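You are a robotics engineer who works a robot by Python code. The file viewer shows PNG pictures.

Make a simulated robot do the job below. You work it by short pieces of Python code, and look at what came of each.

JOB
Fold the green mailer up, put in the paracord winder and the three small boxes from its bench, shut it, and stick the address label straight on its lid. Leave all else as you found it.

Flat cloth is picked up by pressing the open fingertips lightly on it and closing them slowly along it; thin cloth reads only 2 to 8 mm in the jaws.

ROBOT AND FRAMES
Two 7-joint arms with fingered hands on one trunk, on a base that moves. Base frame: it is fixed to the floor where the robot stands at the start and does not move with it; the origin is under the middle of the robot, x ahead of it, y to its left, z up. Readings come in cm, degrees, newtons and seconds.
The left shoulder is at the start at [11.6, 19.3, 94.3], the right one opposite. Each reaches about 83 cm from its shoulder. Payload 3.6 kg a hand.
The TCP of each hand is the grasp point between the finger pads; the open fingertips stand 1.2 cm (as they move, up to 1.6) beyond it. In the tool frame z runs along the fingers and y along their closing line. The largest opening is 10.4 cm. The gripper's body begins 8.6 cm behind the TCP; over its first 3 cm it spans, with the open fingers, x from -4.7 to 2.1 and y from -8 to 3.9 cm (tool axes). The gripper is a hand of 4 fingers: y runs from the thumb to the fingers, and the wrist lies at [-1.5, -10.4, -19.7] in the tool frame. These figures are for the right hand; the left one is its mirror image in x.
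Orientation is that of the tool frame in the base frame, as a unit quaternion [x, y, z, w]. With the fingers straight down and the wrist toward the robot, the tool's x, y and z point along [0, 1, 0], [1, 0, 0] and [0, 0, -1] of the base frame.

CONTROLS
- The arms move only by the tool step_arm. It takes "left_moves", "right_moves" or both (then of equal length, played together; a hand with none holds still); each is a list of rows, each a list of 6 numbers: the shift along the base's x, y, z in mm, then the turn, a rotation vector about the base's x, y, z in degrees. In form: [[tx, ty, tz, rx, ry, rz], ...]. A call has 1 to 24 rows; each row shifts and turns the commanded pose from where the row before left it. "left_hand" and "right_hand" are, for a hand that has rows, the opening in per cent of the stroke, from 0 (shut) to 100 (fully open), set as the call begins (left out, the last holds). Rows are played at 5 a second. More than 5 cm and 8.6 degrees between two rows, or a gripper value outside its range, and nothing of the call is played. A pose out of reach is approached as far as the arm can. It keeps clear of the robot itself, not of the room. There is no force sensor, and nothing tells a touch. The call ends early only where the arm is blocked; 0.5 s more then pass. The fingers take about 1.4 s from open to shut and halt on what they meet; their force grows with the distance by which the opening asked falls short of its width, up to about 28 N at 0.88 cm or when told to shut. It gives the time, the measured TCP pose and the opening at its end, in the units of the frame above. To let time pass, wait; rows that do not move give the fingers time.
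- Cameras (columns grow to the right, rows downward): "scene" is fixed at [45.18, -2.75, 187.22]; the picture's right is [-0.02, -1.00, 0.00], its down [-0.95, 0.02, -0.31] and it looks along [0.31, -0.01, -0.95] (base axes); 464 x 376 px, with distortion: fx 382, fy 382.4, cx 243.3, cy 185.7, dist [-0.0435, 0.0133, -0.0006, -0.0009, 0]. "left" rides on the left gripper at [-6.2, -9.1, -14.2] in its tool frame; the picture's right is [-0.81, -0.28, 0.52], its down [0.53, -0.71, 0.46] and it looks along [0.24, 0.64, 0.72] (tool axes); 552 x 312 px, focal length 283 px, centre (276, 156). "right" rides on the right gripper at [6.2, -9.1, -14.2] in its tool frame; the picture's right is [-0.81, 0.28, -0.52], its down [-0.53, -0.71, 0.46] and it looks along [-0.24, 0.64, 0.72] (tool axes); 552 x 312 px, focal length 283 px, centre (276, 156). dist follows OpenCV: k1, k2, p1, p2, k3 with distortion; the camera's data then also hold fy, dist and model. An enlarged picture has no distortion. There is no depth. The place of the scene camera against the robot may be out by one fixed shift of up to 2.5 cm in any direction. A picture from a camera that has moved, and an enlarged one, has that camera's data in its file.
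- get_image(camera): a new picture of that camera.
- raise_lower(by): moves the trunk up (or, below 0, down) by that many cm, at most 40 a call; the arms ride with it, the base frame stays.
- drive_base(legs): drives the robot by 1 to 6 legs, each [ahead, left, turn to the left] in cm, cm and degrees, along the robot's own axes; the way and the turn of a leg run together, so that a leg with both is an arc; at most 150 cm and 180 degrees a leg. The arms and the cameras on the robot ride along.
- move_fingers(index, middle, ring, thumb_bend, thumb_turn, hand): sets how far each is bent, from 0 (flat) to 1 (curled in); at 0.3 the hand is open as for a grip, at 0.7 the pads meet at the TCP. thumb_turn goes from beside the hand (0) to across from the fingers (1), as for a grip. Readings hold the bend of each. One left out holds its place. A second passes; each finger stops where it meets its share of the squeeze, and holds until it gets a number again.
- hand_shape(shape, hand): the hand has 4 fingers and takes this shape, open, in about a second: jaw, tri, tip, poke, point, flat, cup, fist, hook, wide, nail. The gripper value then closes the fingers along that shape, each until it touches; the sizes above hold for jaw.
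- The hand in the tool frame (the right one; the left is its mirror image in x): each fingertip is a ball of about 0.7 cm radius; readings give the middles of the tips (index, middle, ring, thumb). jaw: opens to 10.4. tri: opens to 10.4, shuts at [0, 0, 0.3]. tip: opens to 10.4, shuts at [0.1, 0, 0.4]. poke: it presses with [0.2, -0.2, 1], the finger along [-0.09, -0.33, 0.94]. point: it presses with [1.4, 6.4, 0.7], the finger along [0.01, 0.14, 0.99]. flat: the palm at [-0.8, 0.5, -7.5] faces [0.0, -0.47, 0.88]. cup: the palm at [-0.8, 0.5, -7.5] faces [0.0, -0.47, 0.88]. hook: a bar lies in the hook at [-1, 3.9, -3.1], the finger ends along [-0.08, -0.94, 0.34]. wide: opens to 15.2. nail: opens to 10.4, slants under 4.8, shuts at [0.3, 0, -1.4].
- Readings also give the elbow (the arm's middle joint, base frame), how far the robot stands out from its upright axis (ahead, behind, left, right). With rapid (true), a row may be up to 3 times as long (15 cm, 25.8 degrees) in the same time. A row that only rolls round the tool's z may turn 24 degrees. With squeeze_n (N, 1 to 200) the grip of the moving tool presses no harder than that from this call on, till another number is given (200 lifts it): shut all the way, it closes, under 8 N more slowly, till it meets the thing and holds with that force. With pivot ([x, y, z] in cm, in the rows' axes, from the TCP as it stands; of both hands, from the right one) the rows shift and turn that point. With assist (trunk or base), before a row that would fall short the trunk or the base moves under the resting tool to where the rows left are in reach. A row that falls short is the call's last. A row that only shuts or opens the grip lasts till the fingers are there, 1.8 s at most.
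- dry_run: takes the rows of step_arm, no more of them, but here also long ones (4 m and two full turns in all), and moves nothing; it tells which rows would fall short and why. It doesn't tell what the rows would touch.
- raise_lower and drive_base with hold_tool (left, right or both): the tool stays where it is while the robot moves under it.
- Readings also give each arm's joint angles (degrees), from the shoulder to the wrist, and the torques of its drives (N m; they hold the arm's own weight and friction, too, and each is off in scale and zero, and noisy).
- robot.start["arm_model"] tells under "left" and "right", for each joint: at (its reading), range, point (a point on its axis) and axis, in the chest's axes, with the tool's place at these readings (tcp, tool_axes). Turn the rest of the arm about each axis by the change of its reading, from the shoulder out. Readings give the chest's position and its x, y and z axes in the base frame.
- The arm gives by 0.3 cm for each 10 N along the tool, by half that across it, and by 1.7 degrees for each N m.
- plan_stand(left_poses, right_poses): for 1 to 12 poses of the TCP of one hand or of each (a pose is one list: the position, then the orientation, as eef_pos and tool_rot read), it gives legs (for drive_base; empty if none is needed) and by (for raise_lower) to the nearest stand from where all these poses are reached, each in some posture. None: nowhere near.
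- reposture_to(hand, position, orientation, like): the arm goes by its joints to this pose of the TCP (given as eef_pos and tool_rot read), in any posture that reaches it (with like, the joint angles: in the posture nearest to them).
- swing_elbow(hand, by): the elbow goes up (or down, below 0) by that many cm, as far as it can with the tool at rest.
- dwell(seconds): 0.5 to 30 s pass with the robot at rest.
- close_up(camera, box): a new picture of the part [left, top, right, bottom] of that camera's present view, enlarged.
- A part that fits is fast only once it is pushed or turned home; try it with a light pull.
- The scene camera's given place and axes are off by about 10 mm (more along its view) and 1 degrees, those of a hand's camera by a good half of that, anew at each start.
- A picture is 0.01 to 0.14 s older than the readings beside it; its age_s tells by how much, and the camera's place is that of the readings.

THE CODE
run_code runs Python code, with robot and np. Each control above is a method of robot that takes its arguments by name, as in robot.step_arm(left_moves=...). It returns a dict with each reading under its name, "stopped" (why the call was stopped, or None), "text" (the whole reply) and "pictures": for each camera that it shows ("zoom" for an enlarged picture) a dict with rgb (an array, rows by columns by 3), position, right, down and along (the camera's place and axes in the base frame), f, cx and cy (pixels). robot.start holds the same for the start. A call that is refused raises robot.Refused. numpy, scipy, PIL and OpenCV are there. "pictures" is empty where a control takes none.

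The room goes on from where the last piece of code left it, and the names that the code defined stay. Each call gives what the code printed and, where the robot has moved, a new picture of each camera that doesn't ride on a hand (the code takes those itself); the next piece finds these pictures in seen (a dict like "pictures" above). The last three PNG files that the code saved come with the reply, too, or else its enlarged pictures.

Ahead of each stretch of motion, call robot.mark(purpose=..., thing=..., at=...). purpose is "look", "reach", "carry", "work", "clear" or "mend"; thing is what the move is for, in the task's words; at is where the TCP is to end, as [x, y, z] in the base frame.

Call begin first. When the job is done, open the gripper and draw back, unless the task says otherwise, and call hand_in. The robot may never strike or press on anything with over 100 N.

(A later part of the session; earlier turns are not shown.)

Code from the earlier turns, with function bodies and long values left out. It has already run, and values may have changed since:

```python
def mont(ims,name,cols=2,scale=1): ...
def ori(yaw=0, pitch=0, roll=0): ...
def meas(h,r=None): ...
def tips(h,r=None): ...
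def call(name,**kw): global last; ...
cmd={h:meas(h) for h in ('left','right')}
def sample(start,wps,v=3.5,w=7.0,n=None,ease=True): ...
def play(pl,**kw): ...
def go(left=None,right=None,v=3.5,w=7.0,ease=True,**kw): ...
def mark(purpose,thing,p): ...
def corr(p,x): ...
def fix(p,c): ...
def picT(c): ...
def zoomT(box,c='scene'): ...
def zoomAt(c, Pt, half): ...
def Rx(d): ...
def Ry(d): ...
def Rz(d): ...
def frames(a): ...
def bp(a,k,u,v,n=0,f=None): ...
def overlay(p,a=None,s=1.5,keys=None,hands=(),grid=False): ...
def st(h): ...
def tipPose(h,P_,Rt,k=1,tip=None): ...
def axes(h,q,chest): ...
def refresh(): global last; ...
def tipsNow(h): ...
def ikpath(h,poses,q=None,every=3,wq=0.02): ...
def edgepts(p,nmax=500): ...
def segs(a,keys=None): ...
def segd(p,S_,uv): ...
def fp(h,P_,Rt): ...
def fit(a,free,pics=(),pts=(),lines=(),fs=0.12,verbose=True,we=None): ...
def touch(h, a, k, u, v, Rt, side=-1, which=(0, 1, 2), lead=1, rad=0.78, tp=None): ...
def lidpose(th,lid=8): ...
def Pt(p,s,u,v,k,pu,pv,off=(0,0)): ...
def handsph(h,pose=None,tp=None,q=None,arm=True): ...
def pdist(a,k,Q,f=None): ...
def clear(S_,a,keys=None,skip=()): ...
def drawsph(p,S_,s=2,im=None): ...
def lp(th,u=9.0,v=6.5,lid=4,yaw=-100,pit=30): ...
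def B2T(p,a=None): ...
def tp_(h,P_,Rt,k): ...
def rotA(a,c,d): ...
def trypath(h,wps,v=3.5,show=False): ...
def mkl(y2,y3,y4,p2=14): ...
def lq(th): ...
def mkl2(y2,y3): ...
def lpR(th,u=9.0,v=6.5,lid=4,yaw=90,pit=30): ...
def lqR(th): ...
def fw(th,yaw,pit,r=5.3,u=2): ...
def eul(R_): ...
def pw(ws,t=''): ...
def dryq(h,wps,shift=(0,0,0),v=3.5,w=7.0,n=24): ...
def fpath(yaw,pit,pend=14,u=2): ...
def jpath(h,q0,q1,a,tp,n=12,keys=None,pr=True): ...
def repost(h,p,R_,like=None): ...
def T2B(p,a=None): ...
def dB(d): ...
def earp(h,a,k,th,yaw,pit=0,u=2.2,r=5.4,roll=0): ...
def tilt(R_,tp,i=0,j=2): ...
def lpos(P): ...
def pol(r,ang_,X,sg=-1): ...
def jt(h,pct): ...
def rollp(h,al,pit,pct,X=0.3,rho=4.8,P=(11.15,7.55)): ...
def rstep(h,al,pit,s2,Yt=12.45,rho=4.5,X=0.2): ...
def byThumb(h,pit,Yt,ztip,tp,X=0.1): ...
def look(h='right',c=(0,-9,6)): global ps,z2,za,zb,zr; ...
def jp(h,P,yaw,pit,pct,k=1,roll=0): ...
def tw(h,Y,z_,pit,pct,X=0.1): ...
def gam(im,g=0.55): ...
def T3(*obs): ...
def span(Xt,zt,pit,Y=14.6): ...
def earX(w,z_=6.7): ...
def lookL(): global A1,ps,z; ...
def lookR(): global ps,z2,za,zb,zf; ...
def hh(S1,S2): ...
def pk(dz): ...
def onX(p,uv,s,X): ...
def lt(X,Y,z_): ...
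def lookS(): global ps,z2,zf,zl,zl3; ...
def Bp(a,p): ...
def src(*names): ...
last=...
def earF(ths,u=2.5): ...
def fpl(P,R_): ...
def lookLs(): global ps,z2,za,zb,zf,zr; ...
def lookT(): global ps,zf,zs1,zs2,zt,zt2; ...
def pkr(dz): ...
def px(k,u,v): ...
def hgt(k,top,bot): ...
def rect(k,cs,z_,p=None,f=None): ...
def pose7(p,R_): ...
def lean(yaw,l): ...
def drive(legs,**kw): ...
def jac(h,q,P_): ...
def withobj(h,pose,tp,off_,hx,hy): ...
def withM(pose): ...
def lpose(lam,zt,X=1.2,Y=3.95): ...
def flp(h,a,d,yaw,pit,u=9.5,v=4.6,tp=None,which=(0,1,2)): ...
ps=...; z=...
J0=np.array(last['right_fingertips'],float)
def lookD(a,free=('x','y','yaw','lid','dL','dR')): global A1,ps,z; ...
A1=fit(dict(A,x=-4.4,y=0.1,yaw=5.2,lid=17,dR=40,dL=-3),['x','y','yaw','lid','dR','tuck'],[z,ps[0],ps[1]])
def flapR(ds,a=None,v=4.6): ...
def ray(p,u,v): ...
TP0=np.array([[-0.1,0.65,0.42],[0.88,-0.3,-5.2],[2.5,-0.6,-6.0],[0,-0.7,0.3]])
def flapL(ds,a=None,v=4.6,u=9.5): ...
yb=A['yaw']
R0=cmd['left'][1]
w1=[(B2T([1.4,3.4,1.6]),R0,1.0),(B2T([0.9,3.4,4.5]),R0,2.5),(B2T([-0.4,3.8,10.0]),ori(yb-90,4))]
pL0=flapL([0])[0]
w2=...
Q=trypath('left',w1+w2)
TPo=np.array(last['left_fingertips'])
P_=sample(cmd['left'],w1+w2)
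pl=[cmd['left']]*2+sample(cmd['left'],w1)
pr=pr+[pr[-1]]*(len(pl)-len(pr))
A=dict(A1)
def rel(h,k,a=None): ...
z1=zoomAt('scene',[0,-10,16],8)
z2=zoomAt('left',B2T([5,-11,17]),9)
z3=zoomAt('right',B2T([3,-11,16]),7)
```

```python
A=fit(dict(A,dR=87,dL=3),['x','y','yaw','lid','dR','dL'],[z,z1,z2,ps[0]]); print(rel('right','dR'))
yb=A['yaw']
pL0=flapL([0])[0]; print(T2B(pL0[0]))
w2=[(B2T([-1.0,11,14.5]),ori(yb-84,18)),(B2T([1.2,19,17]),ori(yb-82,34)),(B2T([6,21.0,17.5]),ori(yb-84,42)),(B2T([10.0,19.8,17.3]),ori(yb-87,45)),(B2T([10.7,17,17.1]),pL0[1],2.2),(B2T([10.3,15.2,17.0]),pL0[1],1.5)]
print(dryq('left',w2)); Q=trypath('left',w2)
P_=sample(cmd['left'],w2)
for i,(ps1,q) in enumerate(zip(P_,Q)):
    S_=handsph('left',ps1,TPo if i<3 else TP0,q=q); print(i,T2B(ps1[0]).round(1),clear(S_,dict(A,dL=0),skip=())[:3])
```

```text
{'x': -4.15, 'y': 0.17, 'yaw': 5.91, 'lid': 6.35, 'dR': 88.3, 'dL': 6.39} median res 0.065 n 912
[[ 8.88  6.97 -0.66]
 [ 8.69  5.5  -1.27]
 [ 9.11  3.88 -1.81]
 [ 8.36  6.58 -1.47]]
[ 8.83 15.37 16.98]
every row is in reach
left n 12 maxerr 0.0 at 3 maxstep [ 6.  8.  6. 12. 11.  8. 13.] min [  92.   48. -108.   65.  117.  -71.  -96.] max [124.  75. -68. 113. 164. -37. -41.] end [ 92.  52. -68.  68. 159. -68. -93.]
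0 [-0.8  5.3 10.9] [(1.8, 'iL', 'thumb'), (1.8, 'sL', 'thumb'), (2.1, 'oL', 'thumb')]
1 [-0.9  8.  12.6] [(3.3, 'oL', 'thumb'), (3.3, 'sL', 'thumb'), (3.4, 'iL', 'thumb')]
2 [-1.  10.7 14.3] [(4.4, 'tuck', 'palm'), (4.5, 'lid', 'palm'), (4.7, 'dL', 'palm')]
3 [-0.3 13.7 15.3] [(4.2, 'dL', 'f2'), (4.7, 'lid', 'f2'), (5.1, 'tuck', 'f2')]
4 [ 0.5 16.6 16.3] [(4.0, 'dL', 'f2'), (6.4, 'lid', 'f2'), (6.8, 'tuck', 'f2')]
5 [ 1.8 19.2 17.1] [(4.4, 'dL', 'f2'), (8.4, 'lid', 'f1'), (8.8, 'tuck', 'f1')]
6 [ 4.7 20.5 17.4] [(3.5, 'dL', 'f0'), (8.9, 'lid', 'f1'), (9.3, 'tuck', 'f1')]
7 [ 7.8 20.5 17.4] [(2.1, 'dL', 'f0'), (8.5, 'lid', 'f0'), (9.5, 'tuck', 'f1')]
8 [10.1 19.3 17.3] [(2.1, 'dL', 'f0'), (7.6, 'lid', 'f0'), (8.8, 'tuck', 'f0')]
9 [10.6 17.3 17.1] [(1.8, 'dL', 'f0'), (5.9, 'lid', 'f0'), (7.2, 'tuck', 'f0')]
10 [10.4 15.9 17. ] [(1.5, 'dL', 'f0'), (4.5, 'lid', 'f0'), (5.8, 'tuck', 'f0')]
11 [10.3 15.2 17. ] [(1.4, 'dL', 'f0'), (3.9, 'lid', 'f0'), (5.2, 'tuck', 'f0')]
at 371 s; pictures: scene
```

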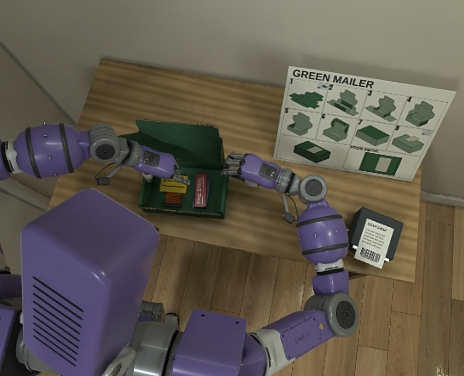

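```python
w2=w2[:-1]+[(flapL([-6])[0][0],pL0[1],1.5)]
mark('reach','left dust flap of the mailer',w2[-1][0])
r=go(left=w2,left_hand=0,squeeze_n=9)
lookD(dict(A),('x','y','yaw','lid','dL'))
st('left'); print(rel('left','dL',A1))
```

```text
left t 374.1 at [ 3.75 16.16 16.87] err [ 0.2  -0.05 -0.19] rot err [ 0.2  0.  -0.1] w 1.61 q [84.4, 50.9, -56.0, 71.4, 151.1, -68.0, -88.4]
{'x': -4.09, 'y': 0.26, 'yaw': 6.13, 'lid': 7.39, 'dL': 7.35} median res 0.107 n 900
left bend [0.64, 0.93, 0.95, 0.61, 1.0] tips [[-0.11, 1.27, 0.37], [0.92, -0.43, -4.83], [2.45, -0.69, -5.54], [0.07, -1.93, 0.31]] tq [10.64, 7.26, 9.61, 2.37, 1.08, -0.07, -0.03] 
 tipsT [[3.8, 15.01, 17.52], [4.15, 20.02, 19.93], [5.57, 20.91, 20.23], [3.67, 17.29, 15.27]]
[[10.24  3.07 -2.19]
 [12.6   7.84 -3.81]
 [12.85  8.38 -5.41]
 [ 7.99  5.32 -2.5 ]]
at 374 s; pictures: scene, a.png
```

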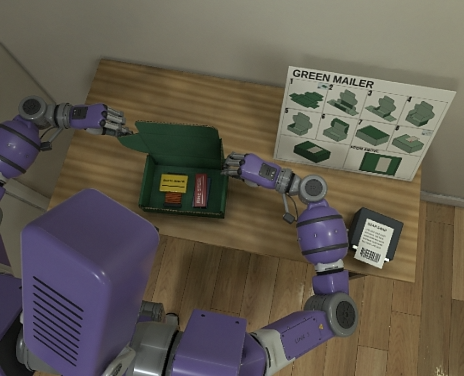

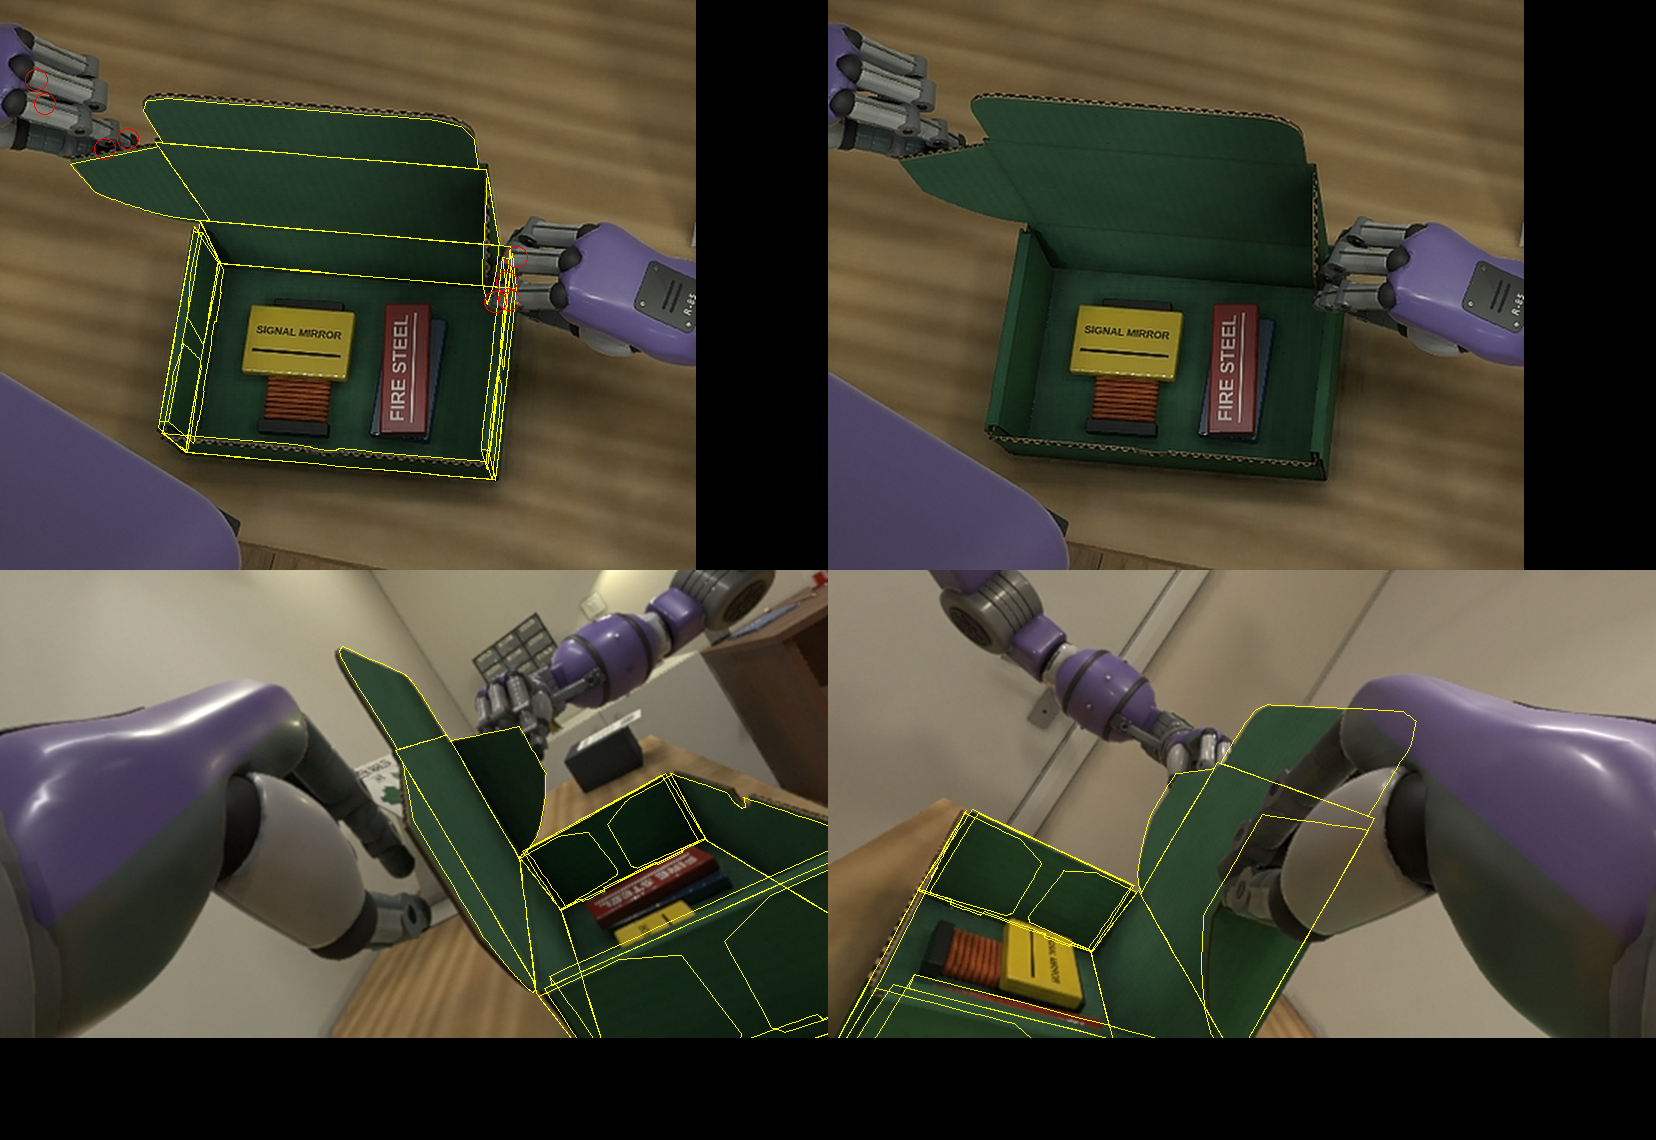

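```python
A=dict(A1)
w=flapL((8,20,32,44,56),v=4.7)
print(dryq('left',flapL((8,20,32,44,56,70,85,98),v=4.7)))
mark('work','left dust flap of the mailer',w[-1][0])
r=go(left=w)
lookD(dict(A,dL=54),('x','y','yaw','lid','dL'))
st('left'); print(rel('left','dL',A1)); print(rel('right','dR',A1))
```

```text
every row is in reach
left t 375.9 at [-1.22 15.23 16.31] err [ 0.12 -0.01 -0.11] rot err [ 0.1  0.1 -0.4] w 0.01 q [59.9, 55.9, -34.3, 91.8, 147.8, -56.0, -86.1]
{'x': -5.26, 'y': 0.59, 'yaw': 14.76, 'lid': 2.55, 'dL': 23.98} median res 0.09 n 900
left bend [0.7, 0.98, 1.0, 0.7, 1.0] tips [[-0.14, 0.22, 0.46], [0.95, -0.28, -5.55], [2.43, -0.62, -6.3], [0.09, -0.71, 0.29]] tq [8.5, 9.76, 9.15, 3.74, 1.03, -0.2, -0.05] 
 tipsT [[-1.24, 14.71, 16.2], [-1.41, 19.84, 19.55], [-0.17, 20.97, 19.75], [-1.19, 15.46, 15.57]]
[[ 8.95  2.34  0.02]
 [12.35  6.51 -2.93]
 [12.61  6.62 -4.6 ]
 [ 8.34  2.89 -0.51]]
[[ 8.33  8.35 -1.3 ]
 [ 8.23  6.98 -2.14]
 [ 8.76  5.5  -2.92]
 [ 7.83  8.06 -2.16]]
at 376 s; pictures: scene, a.png
```

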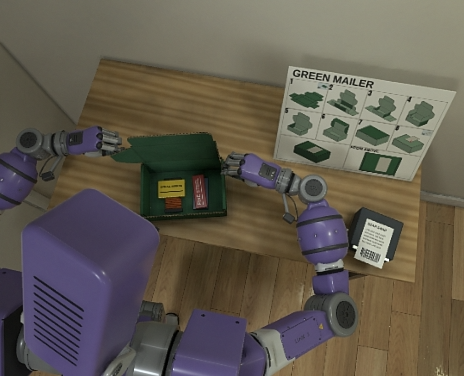

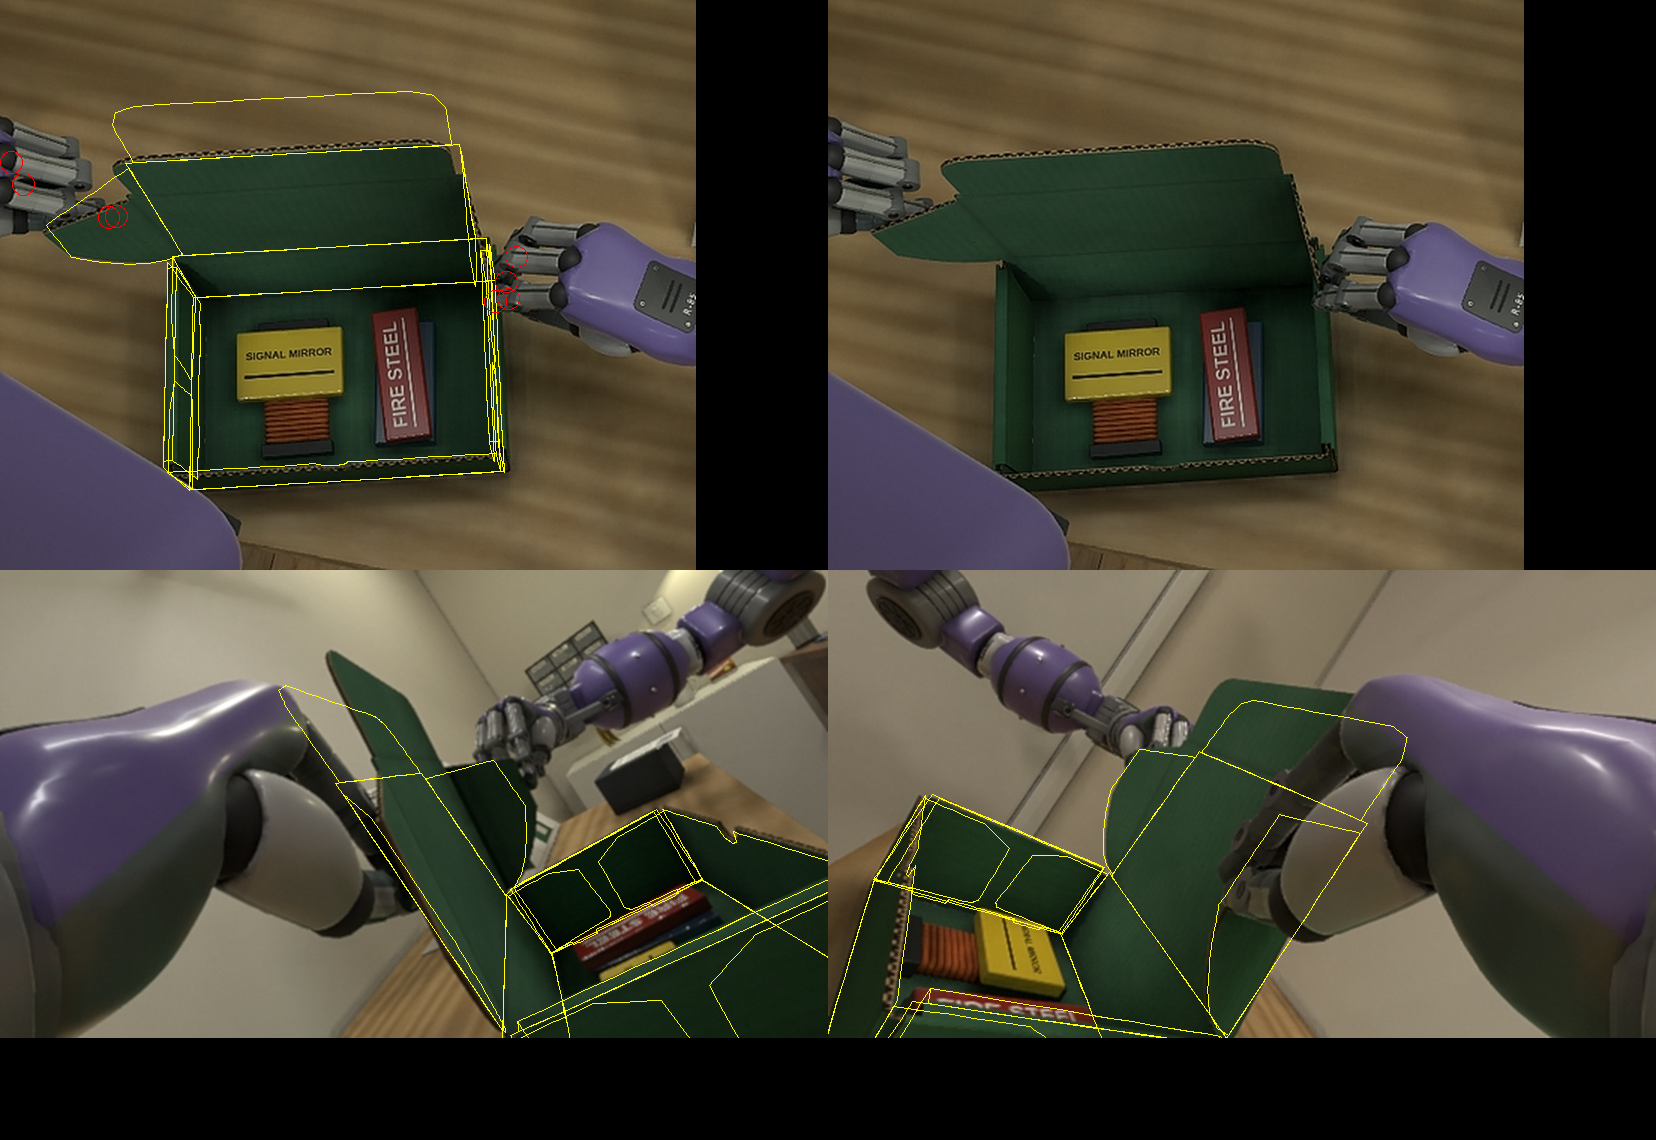

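```python
lookD(dict(A1,lid=11,dL=17,dR=76,y=0.4),('x','y','yaw','lid','dL','dR'))
print(rel('left','dL',A1)); print(rel('right','dR',A1)); st('left'); st('right')
```

```text
{'x': -5.23, 'y': 0.5, 'yaw': 14.71, 'lid': 12.14, 'dL': 12.02, 'dR': 76.0} median res 0.085 n 900
[[ 8.99  2.07 -0.97]
 [12.17  6.64 -3.53]
 [12.18  7.1  -5.16]
 [ 8.34  2.74 -1.27]]
[[ 9.59  6.95  0.23]
 [ 9.27  5.82 -0.87]
 [ 9.53  4.48 -1.96]
 [ 9.05  6.93 -0.65]]
left bend [0.7, 0.98, 1.0, 0.7, 1.0] tips [[-0.14, 0.22, 0.46], [0.95, -0.28, -5.55], [2.43, -0.62, -6.3], [0.09, -0.71, 0.29]] tq [8.5, 9.76, 9.15, 3.74, 1.03, -0.2, -0.05] 
 tipsT [[-1.24, 14.71, 16.2], [-1.41, 19.84, 19.55], [-0.17, 20.97, 19.75], [-1.19, 15.46, 15.57]]
right bend [0.71, 0.72, 0.71, 0.71, 1.0] tips [[0.57, 0.33, 0.39], [-1.02, 0.12, 0.35], [-2.71, 0.46, 0.02], [-0.05, -0.47, 0.18]] tq [8.77, 7.91, 8.23, 4.02, 1.05, 0.11, 0.03] 
 tipsT [[-2.06, -11.03, 15.87], [-0.52, -11.45, 15.72], [1.14, -11.77, 16.18], [-1.56, -11.78, 15.37]]
at 376 s; pictures: a.png
```

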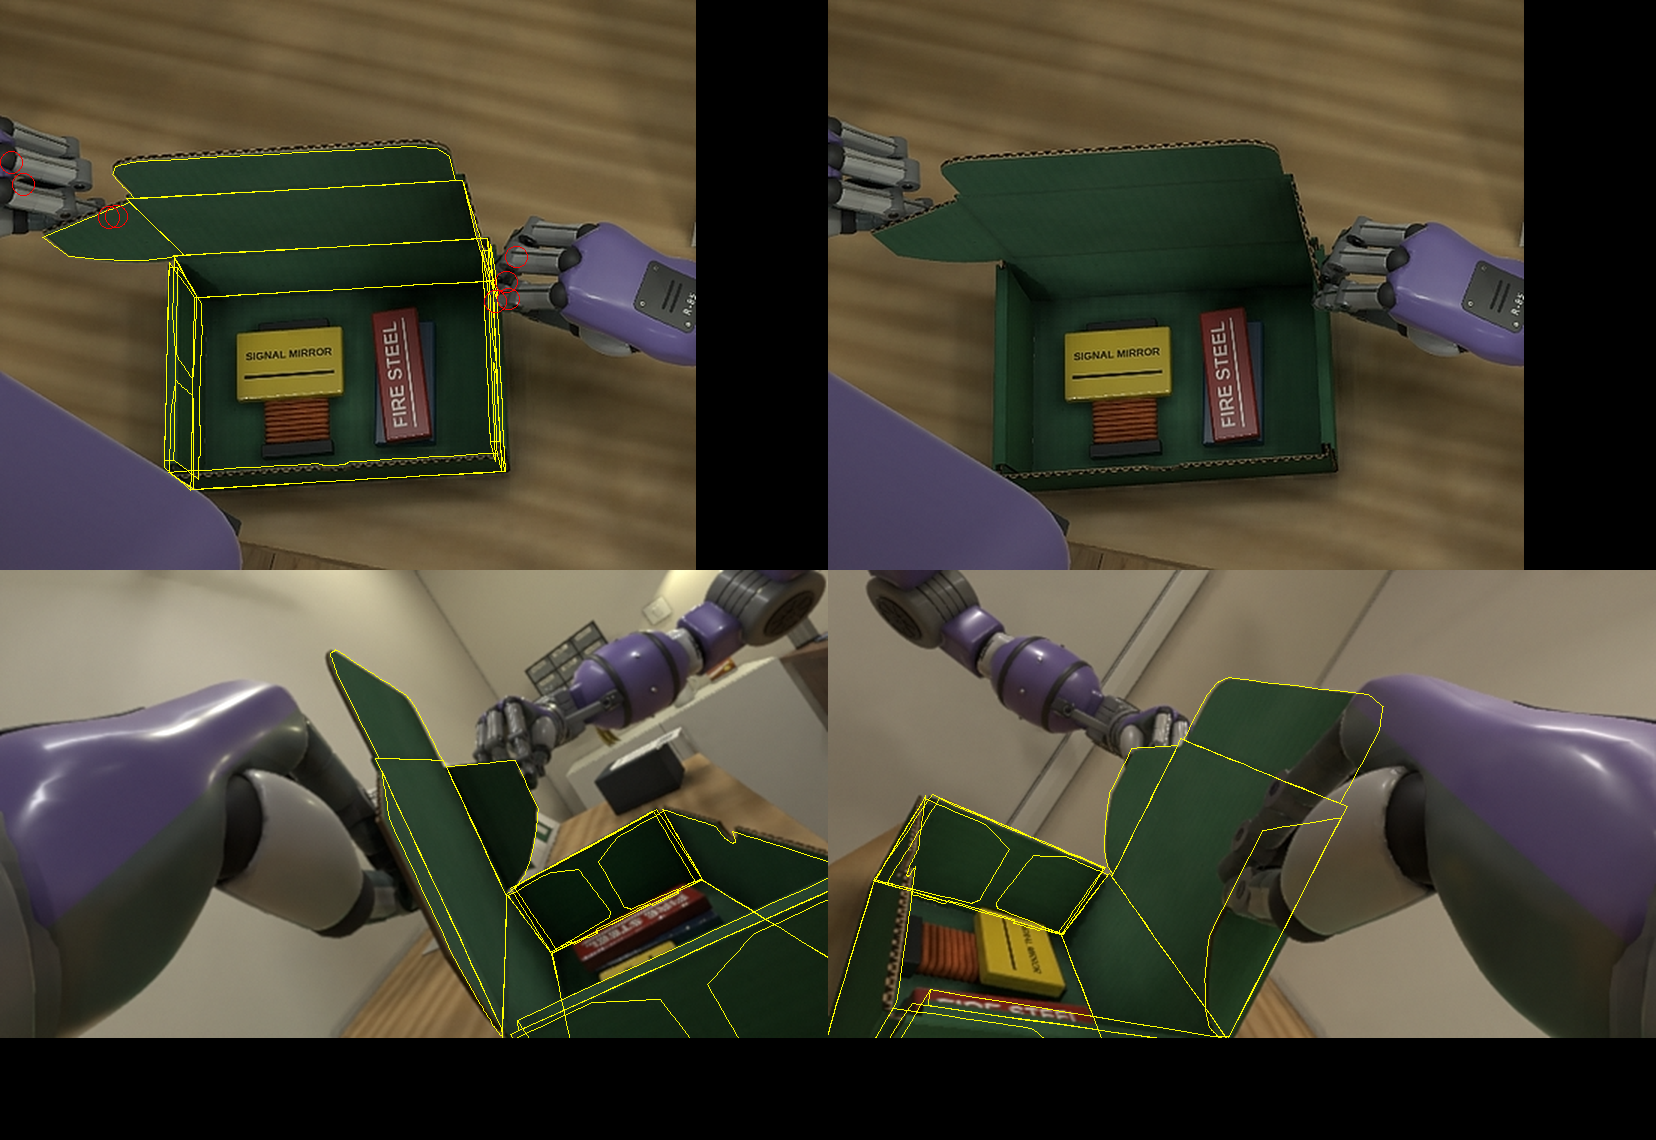

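```python
A=dict(A1); yb=A['yaw']
JL=J0*np.array([-1,1,1])
def groove(h,a,d,yaw=88,pit=50,u=9.2,off=0.0,tp=None):
    # pose with the flap's free edge between index and middle tips
    k='dR' if h=='right' else 'dL'; sg=1 if h=='right' else -1
    tp=np.array(tp if tp is not None else (J0 if h=='right' else JL))
    R_=ori(a['yaw']+sg*yaw,pit); b=dict(a,**{k:d}); E=bp(b,k,u,6.35); T_=tp@R_.T
    fw=Rz(a['yaw']+sg*yaw)@np.array([1.,0,0])
    return E-(T_[0]+T_[1])/2-fw*(0.3+off),R_
a2=dict(A,lid=8,dL=6)
pg,Rg=groove('left',a2,6,yaw=90,off=1.6)
print(T2B(cmd['left'][0]),T2B(pg), T2B(groove('right',A,76,74,52)[0]),T2B(cmd['right'][0]))
p0=cmd['left'][0]
wl=[(p0+dB([1.6,1.0,0.1]),cmd['left'][1],2.0),(pg+dB([1.3,-0.8,0]),Rg,2.5),(pg,Rg,2.0)]
wr=[(cmd['right'][0]+dB([0.65,0.1,0.05]),cmd['right'][1],0.3)]
print(dryq('left',wl))
pl=sample(cmd['left'],wl); pr=sample(cmd['right'],wr,n=2,ease=False); pr+=[pr[-1]]*(len(pl)-2)
mark('reach','free edge of the left dust flap',pg)
r=play({'left':pl,'right':pr})
r=call('move_fingers',hand='left',index=0.71,middle=0.71,ring=0.71,thumb_bend=0.7,thumb_turn=1.0)
lookD(dict(a2,dR=76),('x','y','yaw','lid','dL','dR'))
print(rel('left','dL',A1)); print(rel('right','dR',A1)); st('left')
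```

```text
[ 7.5  13.26 16.42] [ 6.65 19.23 16.33] [  0.33 -12.74  15.51] [  0.49 -12.72  15.75]
every row is in reach
left t 377.3 at [-3.46 20.69 16.29] err [ 0.21 -0.1  -0.04] rot err [ 0.2 -0.1  0.2] w 0.01 q [48.6, 57.7, -18.7, 91.2, 144.1, -64.9, -83.7]
right t 377.3 at [ -0.84 -11.36  15.82] err [0.08 0.05 0.02] rot err [ 0.1  0.4 -0.1] w 0.01 q [61.8, 48.3, -33.8, 88.8, 141.5, -59.8, -83.0]
{'x': -5.11, 'y': 0.61, 'yaw': 15.7, 'lid': 10.15, 'dL': 9.9, 'dR': 76.0} median res 0.076 n 900
[[ 9.68  7.12 -0.55]
 [12.03 11.82 -3.11]
 [12.2  12.3  -4.99]
 [ 8.37  8.49 -1.09]]
[[ 9.28  6.85  0.18]
 [ 9.    5.73 -0.94]
 [ 9.32  4.41 -2.05]
 [ 8.75  6.83 -0.71]]
left bend [0.61, 0.94, 0.96, 0.7, 1.0] tips [[-0.52, 1.2, 0.64], [0.89, -0.18, -4.86], [2.62, -0.46, -5.7], [-0.12, -0.71, 0.36]] tq [7.35, 13.29, 9.6, 3.92, 1.01, 0.11, -0.03] 
 tipsT [[-3.6, 19.33, 16.79], [-3.53, 24.61, 19.29], [-2.07, 25.85, 19.62], [-3.58, 20.83, 15.52]]
at 379 s; pictures: scene, a.png
```

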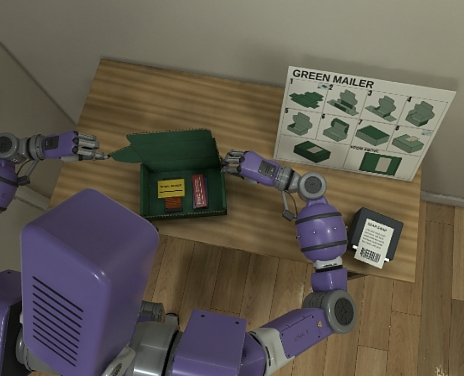

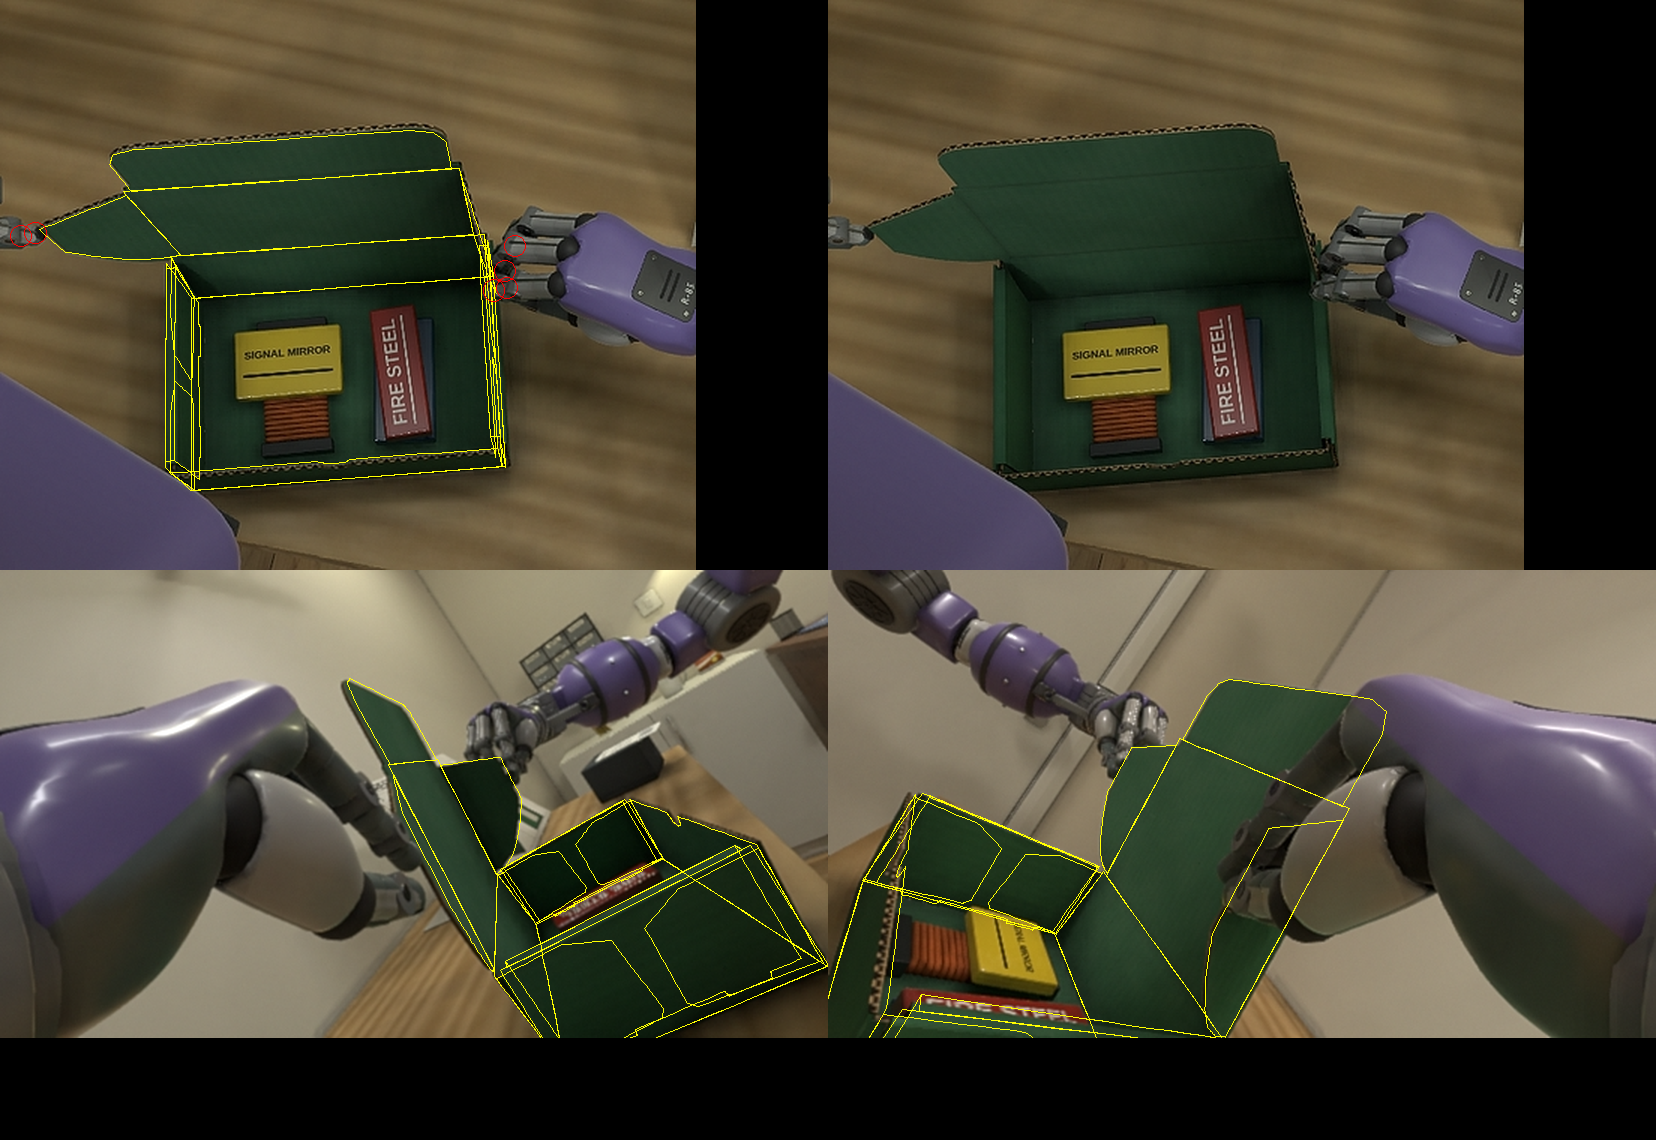

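```python
print(r['text'][:1500])
r2=robot.get_image(camera='left'); print(r2['text'][:1200]); print([k for k in r2])
```

```text
t: 378.6
left_eef_pos: [84.34, 33.03, 96.49]
left_tool_rot: [0.907, 0.018, 0.008, 0.421]
left_width: 0.58
left_shape: fingers
left_bend: [0.61, 0.94, 0.96, 0.7, 1.0]
left_fingertips: [[-0.52, 1.2, 0.64], [0.89, -0.18, -4.86], [2.62, -0.46, -5.7], [-0.12, -0.71, 0.36]]
left_joint angles: [48.8, 57.6, -18.8, 91.0, 144.1, -64.9, -83.6]
left_joint torques: [7.35, 13.29, 9.6, 3.92, 1.01, 0.11, -0.03]
left_elbow: [57.41, 63.86, 100.41]
right_eef_pos: [79.93, 1.18, 96.02]
right_tool_rot: [0.171, 0.882, 0.431, 0.08]
right_width: 0.01
right_shape: jaw
right_bend: [0.71, 0.72, 0.71, 0.71, 1.0]
right_fingertips: [[0.57, 0.33, 0.39], [-1.02, 0.12, 0.35], [-2.71, 0.46, 0.02], [-0.05, -0.47, 0.18]]
right_joint angles: [61.8, 48.3, -33.8, 88.9, 141.5, -59.8, -83.0]
right_joint torques: [9.09, 7.07, 8.07, 4.13, 1.02, 0.08, 0.05]
right_elbow: [44.29, -21.9, 99.28]
trunk travel left (down, up): [-39.2, 14.4]
robot x, y, heading: [32.18, 23.45, -12.3]
stands out: [55.2, 26.0, 52.1, 49.1]
chest position: [37.69, 22.0, 117.06]
chest axes: [[0.8565, -0.1861, -0.4815], [0.2124, 0.9772, 0.0001], [0.4705, -0.1023, 0.8765]]
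taken
['stopped', 'text', 'taken', 'pictures']
at 379 s; pictures: none, as the robot has not moved
```

```python
r=call('dwell',seconds=0.5); st('left')
z1=zoomAt('scene',[-3,21,17],9); z2=zoomAt('left',meas('left')[0],8); z3=zoomAt('right',meas('left')[0],9)
mont([gam(overlay(z1,A1,1.5,keys=['dL'],hands=['left'])),gam(overlay(z2,A1,1.5,keys=['dL'])),gam(overlay(z3,None,1.5))],'a.png')
```

```text
left bend [0.6, 0.91, 0.93, 0.7, 1.0] tips [[-0.61, 1.19, 0.68], [0.88, -0.1, -4.41], [2.62, -0.6, -5.28], [-0.12, -0.71, 0.36]] tq [7.33, 13.78, 9.66, 3.87, 1.0, 0.11, -0.02] 
 tipsT [[-3.68, 19.28, 16.76], [-3.44, 24.22, 19.06], [-2.01, 25.62, 19.24], [-3.58, 20.83, 15.52]]
at 379 s; pictures: scene, a.png
```

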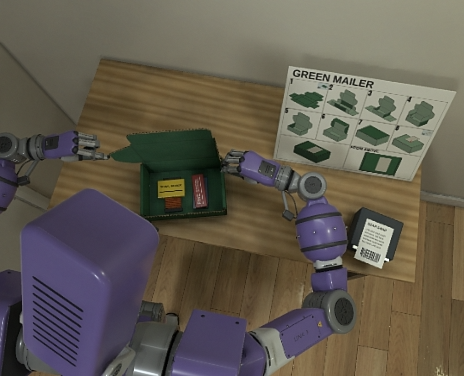

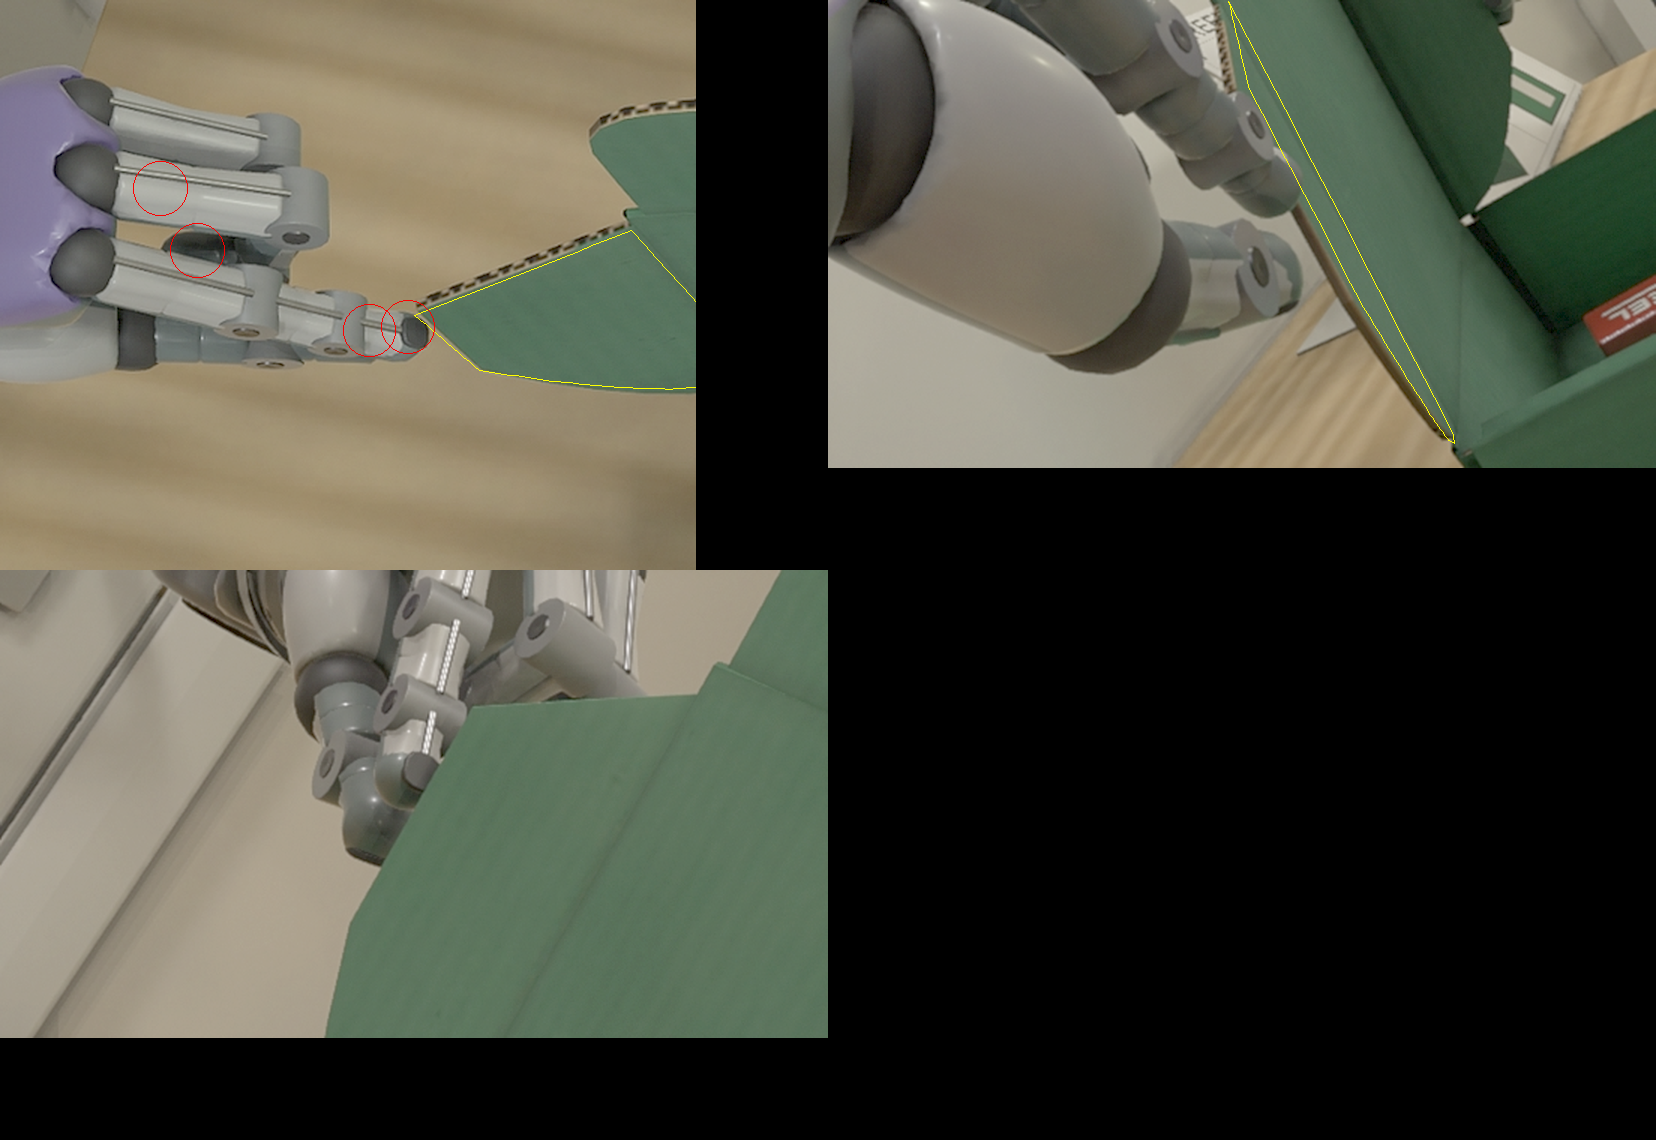

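```python
r=call('move_fingers',hand='left',middle=0.66,ring=0.66); st('left')
```

```text
left bend [0.61, 0.85, 0.86, 0.7, 1.0] tips [[-0.63, 1.16, 0.6], [1.07, -0.06, -3.54], [2.55, -0.32, -4.1], [-0.12, -0.71, 0.36]] tq [7.2, 13.34, 9.62, 3.79, 0.99, 0.12, 0.01] 
 tipsT [[-3.72, 19.36, 16.79], [-3.08, 23.62, 18.53], [-1.8, 24.57, 18.69], [-3.58, 20.84, 15.52]]
at 380 s; pictures: scene
```

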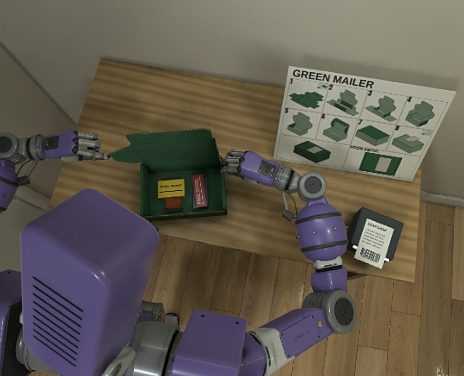

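```python
A=dict(A1); yb=A['yaw']
JL2=np.array([[-0.62,1.16,0.6],[1.1,1.1,0.55],[2.75,1.15,0.2],[-0.12,-0.71,0.36]])
pg,Rg=groove('left',A,9.9,yaw=89,off=0.9,tp=JL2,u=9.4); print(T2B(cmd['left'][0]),T2B(pg))
p0=cmd['left'][0]
pl=sample(cmd['left'],[(p0+dB([-0.2,0.5,0]),Rg),(pg+dB([0,0.3,0]),Rg),(pg,Rg)],n=10)
r=play({'left':pl+[pl[-1]]*3})
st('left'); lookD(dict(A),('x','y','yaw','lid','dL'))
print(rel('left','dL',A1)); print(rel('right','dR',A1))
```

```text
[ 6.84 19.04 16.33] [ 5.86 19.12 15.98]
left t 383.5 at [-4.43 20.39 15.81] err [ 0.21 -0.21 -0.17] rot err [ 0.1  0.1 -0.2] w 0.0 q [42.8, 56.9, -13.1, 95.1, 141.7, -62.8, -81.9]
left bend [0.71, 0.78, 0.79, 0.7, 1.0] tips [[-0.63, 0.52, 0.36], [1.03, 0.02, -1.66], [2.6, -0.18, -2.37], [-0.12, -0.71, 0.36]] tq [7.02, 13.9, 9.36, 4.06, 0.97, 0.09, 0.0] 
 tipsT [[-4.86, 19.62, 15.98], [-3.79, 21.88, 16.89], [-2.48, 22.97, 17.2], [-4.6, 20.53, 15.04]]
{'x': -5.16, 'y': 0.62, 'yaw': 15.78, 'lid': 10.04, 'dL': 10.98} median res 0.098 n 900
[[ 8.96  7.91  0.33]
 [ 9.73  9.44 -1.71]
 [ 9.89  9.81 -3.39]
 [ 7.98  8.62 -0.22]]
[[ 9.27  6.85  0.15]
 [ 8.99  5.73 -0.97]
 [ 9.32  4.42 -2.09]
 [ 8.74  6.83 -0.74]]
at 383 s; pictures: scene, a.png
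```

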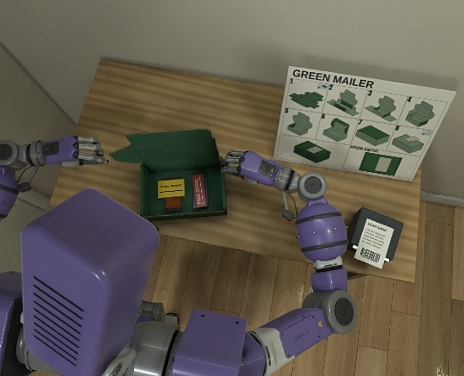

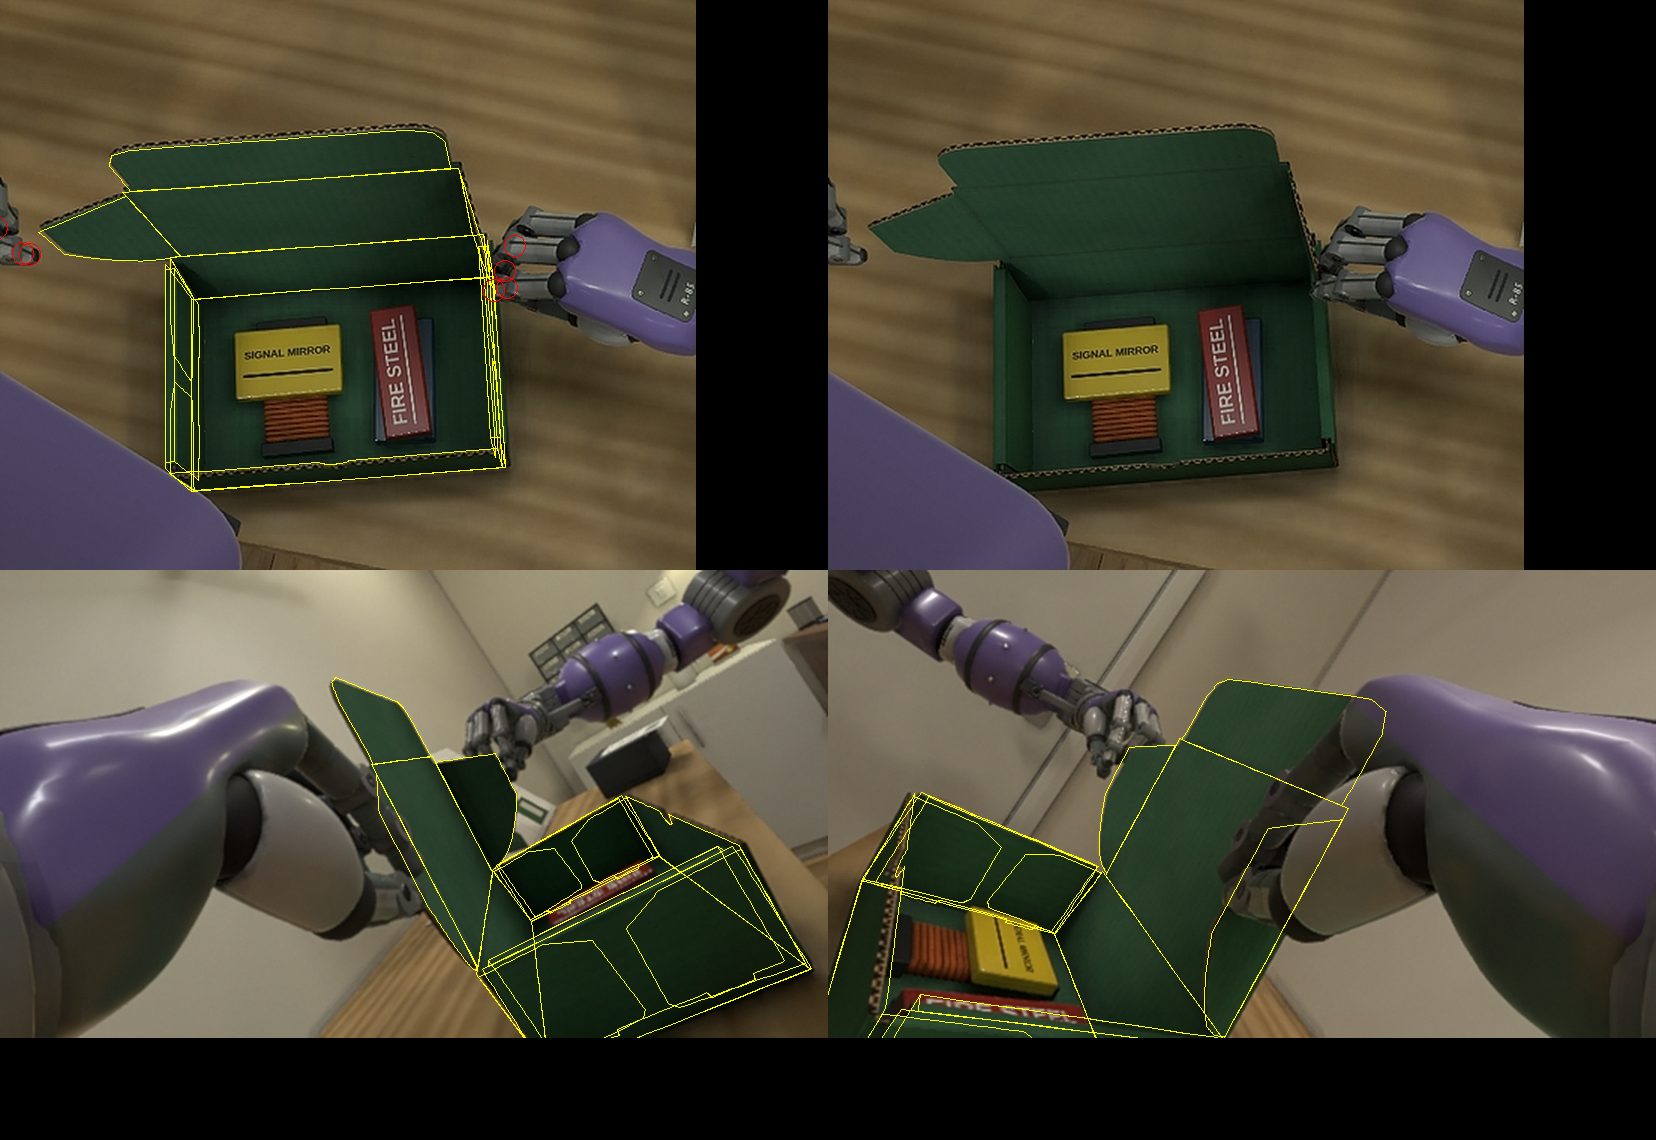

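```python
A=dict(A1); yb=A['yaw']
def gR(d,a=None,d0=76,a0=None,p0=None):
    a=a or A; a0=a0 or A; return (cmd['right'][0] if p0 is None else p0)+bp(dict(a,dR=d),'dR',9.1,6.35)-bp(dict(a0,dR=d0),'dR',9.1,6.35),cmd['right'][1]
def gL(d,a=None,off=0): return groove('left',a or A,d,yaw=np.interp(d,[10,95],[89,86]),u=9.0,off=off)
pl=sample(cmd['left'],[gL(11,off=0.1)],n=6,ease=False); pr=[cmd['right']]*6
for d,e in ((17,77),(23,78.5),(29,80),(35,81.5),(41,83),(47,85),(52,86)):
    pl.append(gL(d)); pr.append(gR(e))
print([T2B(x[0]).round(1).tolist() for x in pl]); print(dryq('left',[gL(11),gL(50),gL(98)]))
mark('work','dust flaps of the mailer',pl[-1][0])
r=play({'left':pl,'right':pr})
st('left'); lookD(dict(A,dL=48,dR=86),('x','y','yaw','lid','dL','dR'))
print(rel('left','dL',A1)); print(rel('right','dR',A1))
```

```text
[[5.9, 18.8, 16.0], [5.9, 18.6, 16.0], [5.9, 18.4, 16.0], [5.8, 18.1, 16.0], [5.8, 17.9, 16.0], [5.8, 17.6, 16.0], [5.1, 17.4, 16.0], [4.5, 17.2, 15.9], [3.9, 16.9, 15.9], [3.4, 16.5, 15.8], [2.8, 16.1, 15.8], [2.4, 15.6, 15.7], [2.0, 15.2, 15.7]]
every row is in reach
left t 386.6 at [-7.25 15.86 15.49] err [ 0.12  0.05 -0.21] rot err [0.2 0.2 0.1] w 0.0 q [35.0, 57.8, -12.0, 108.3, 139.2, -50.8, -79.8]
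right t 386.6 at [ -1.19 -10.32  15.78] err [ 0.19  0.08 -0.  ] rot err [ 0.1  0.4 -0.1] w 0.01 q [61.3, 48.1, -34.1, 91.0, 140.7, -57.8, -82.1]
left bend [0.71, 0.72, 0.72, 0.7, 1.0] tips [[-0.63, 0.52, 0.36], [1.15, 0.7, -0.17], [2.7, 0.65, -0.61], [-0.08, -0.85, 0.33]] tq [6.32, 11.62, 8.31, 4.81, 0.98, -0.04, 0.02] 
 tipsT [[-7.66, 15.08, 15.66], [-6.06, 15.91, 16.13], [-4.7, 16.75, 16.38], [-7.42, 16.11, 14.63]]
{'x': -4.98, 'y': -1.24, 'yaw': 22.33, 'lid': 6.54, 'dL': 27.75, 'dR': 90.31} median res 0.09 n 900
[[ 8.56  6.89  1.03]
 [ 8.99  6.19 -0.65]
 [ 9.19  5.69 -2.16]
 [ 7.52  7.39  0.11]]
[[ 8.82  8.01  1.35]
 [ 8.64  6.74  0.39]
 [ 9.06  5.31 -0.53]
 [ 8.31  7.84  0.47]]
at 387 s; pictures: scene, a.png
```

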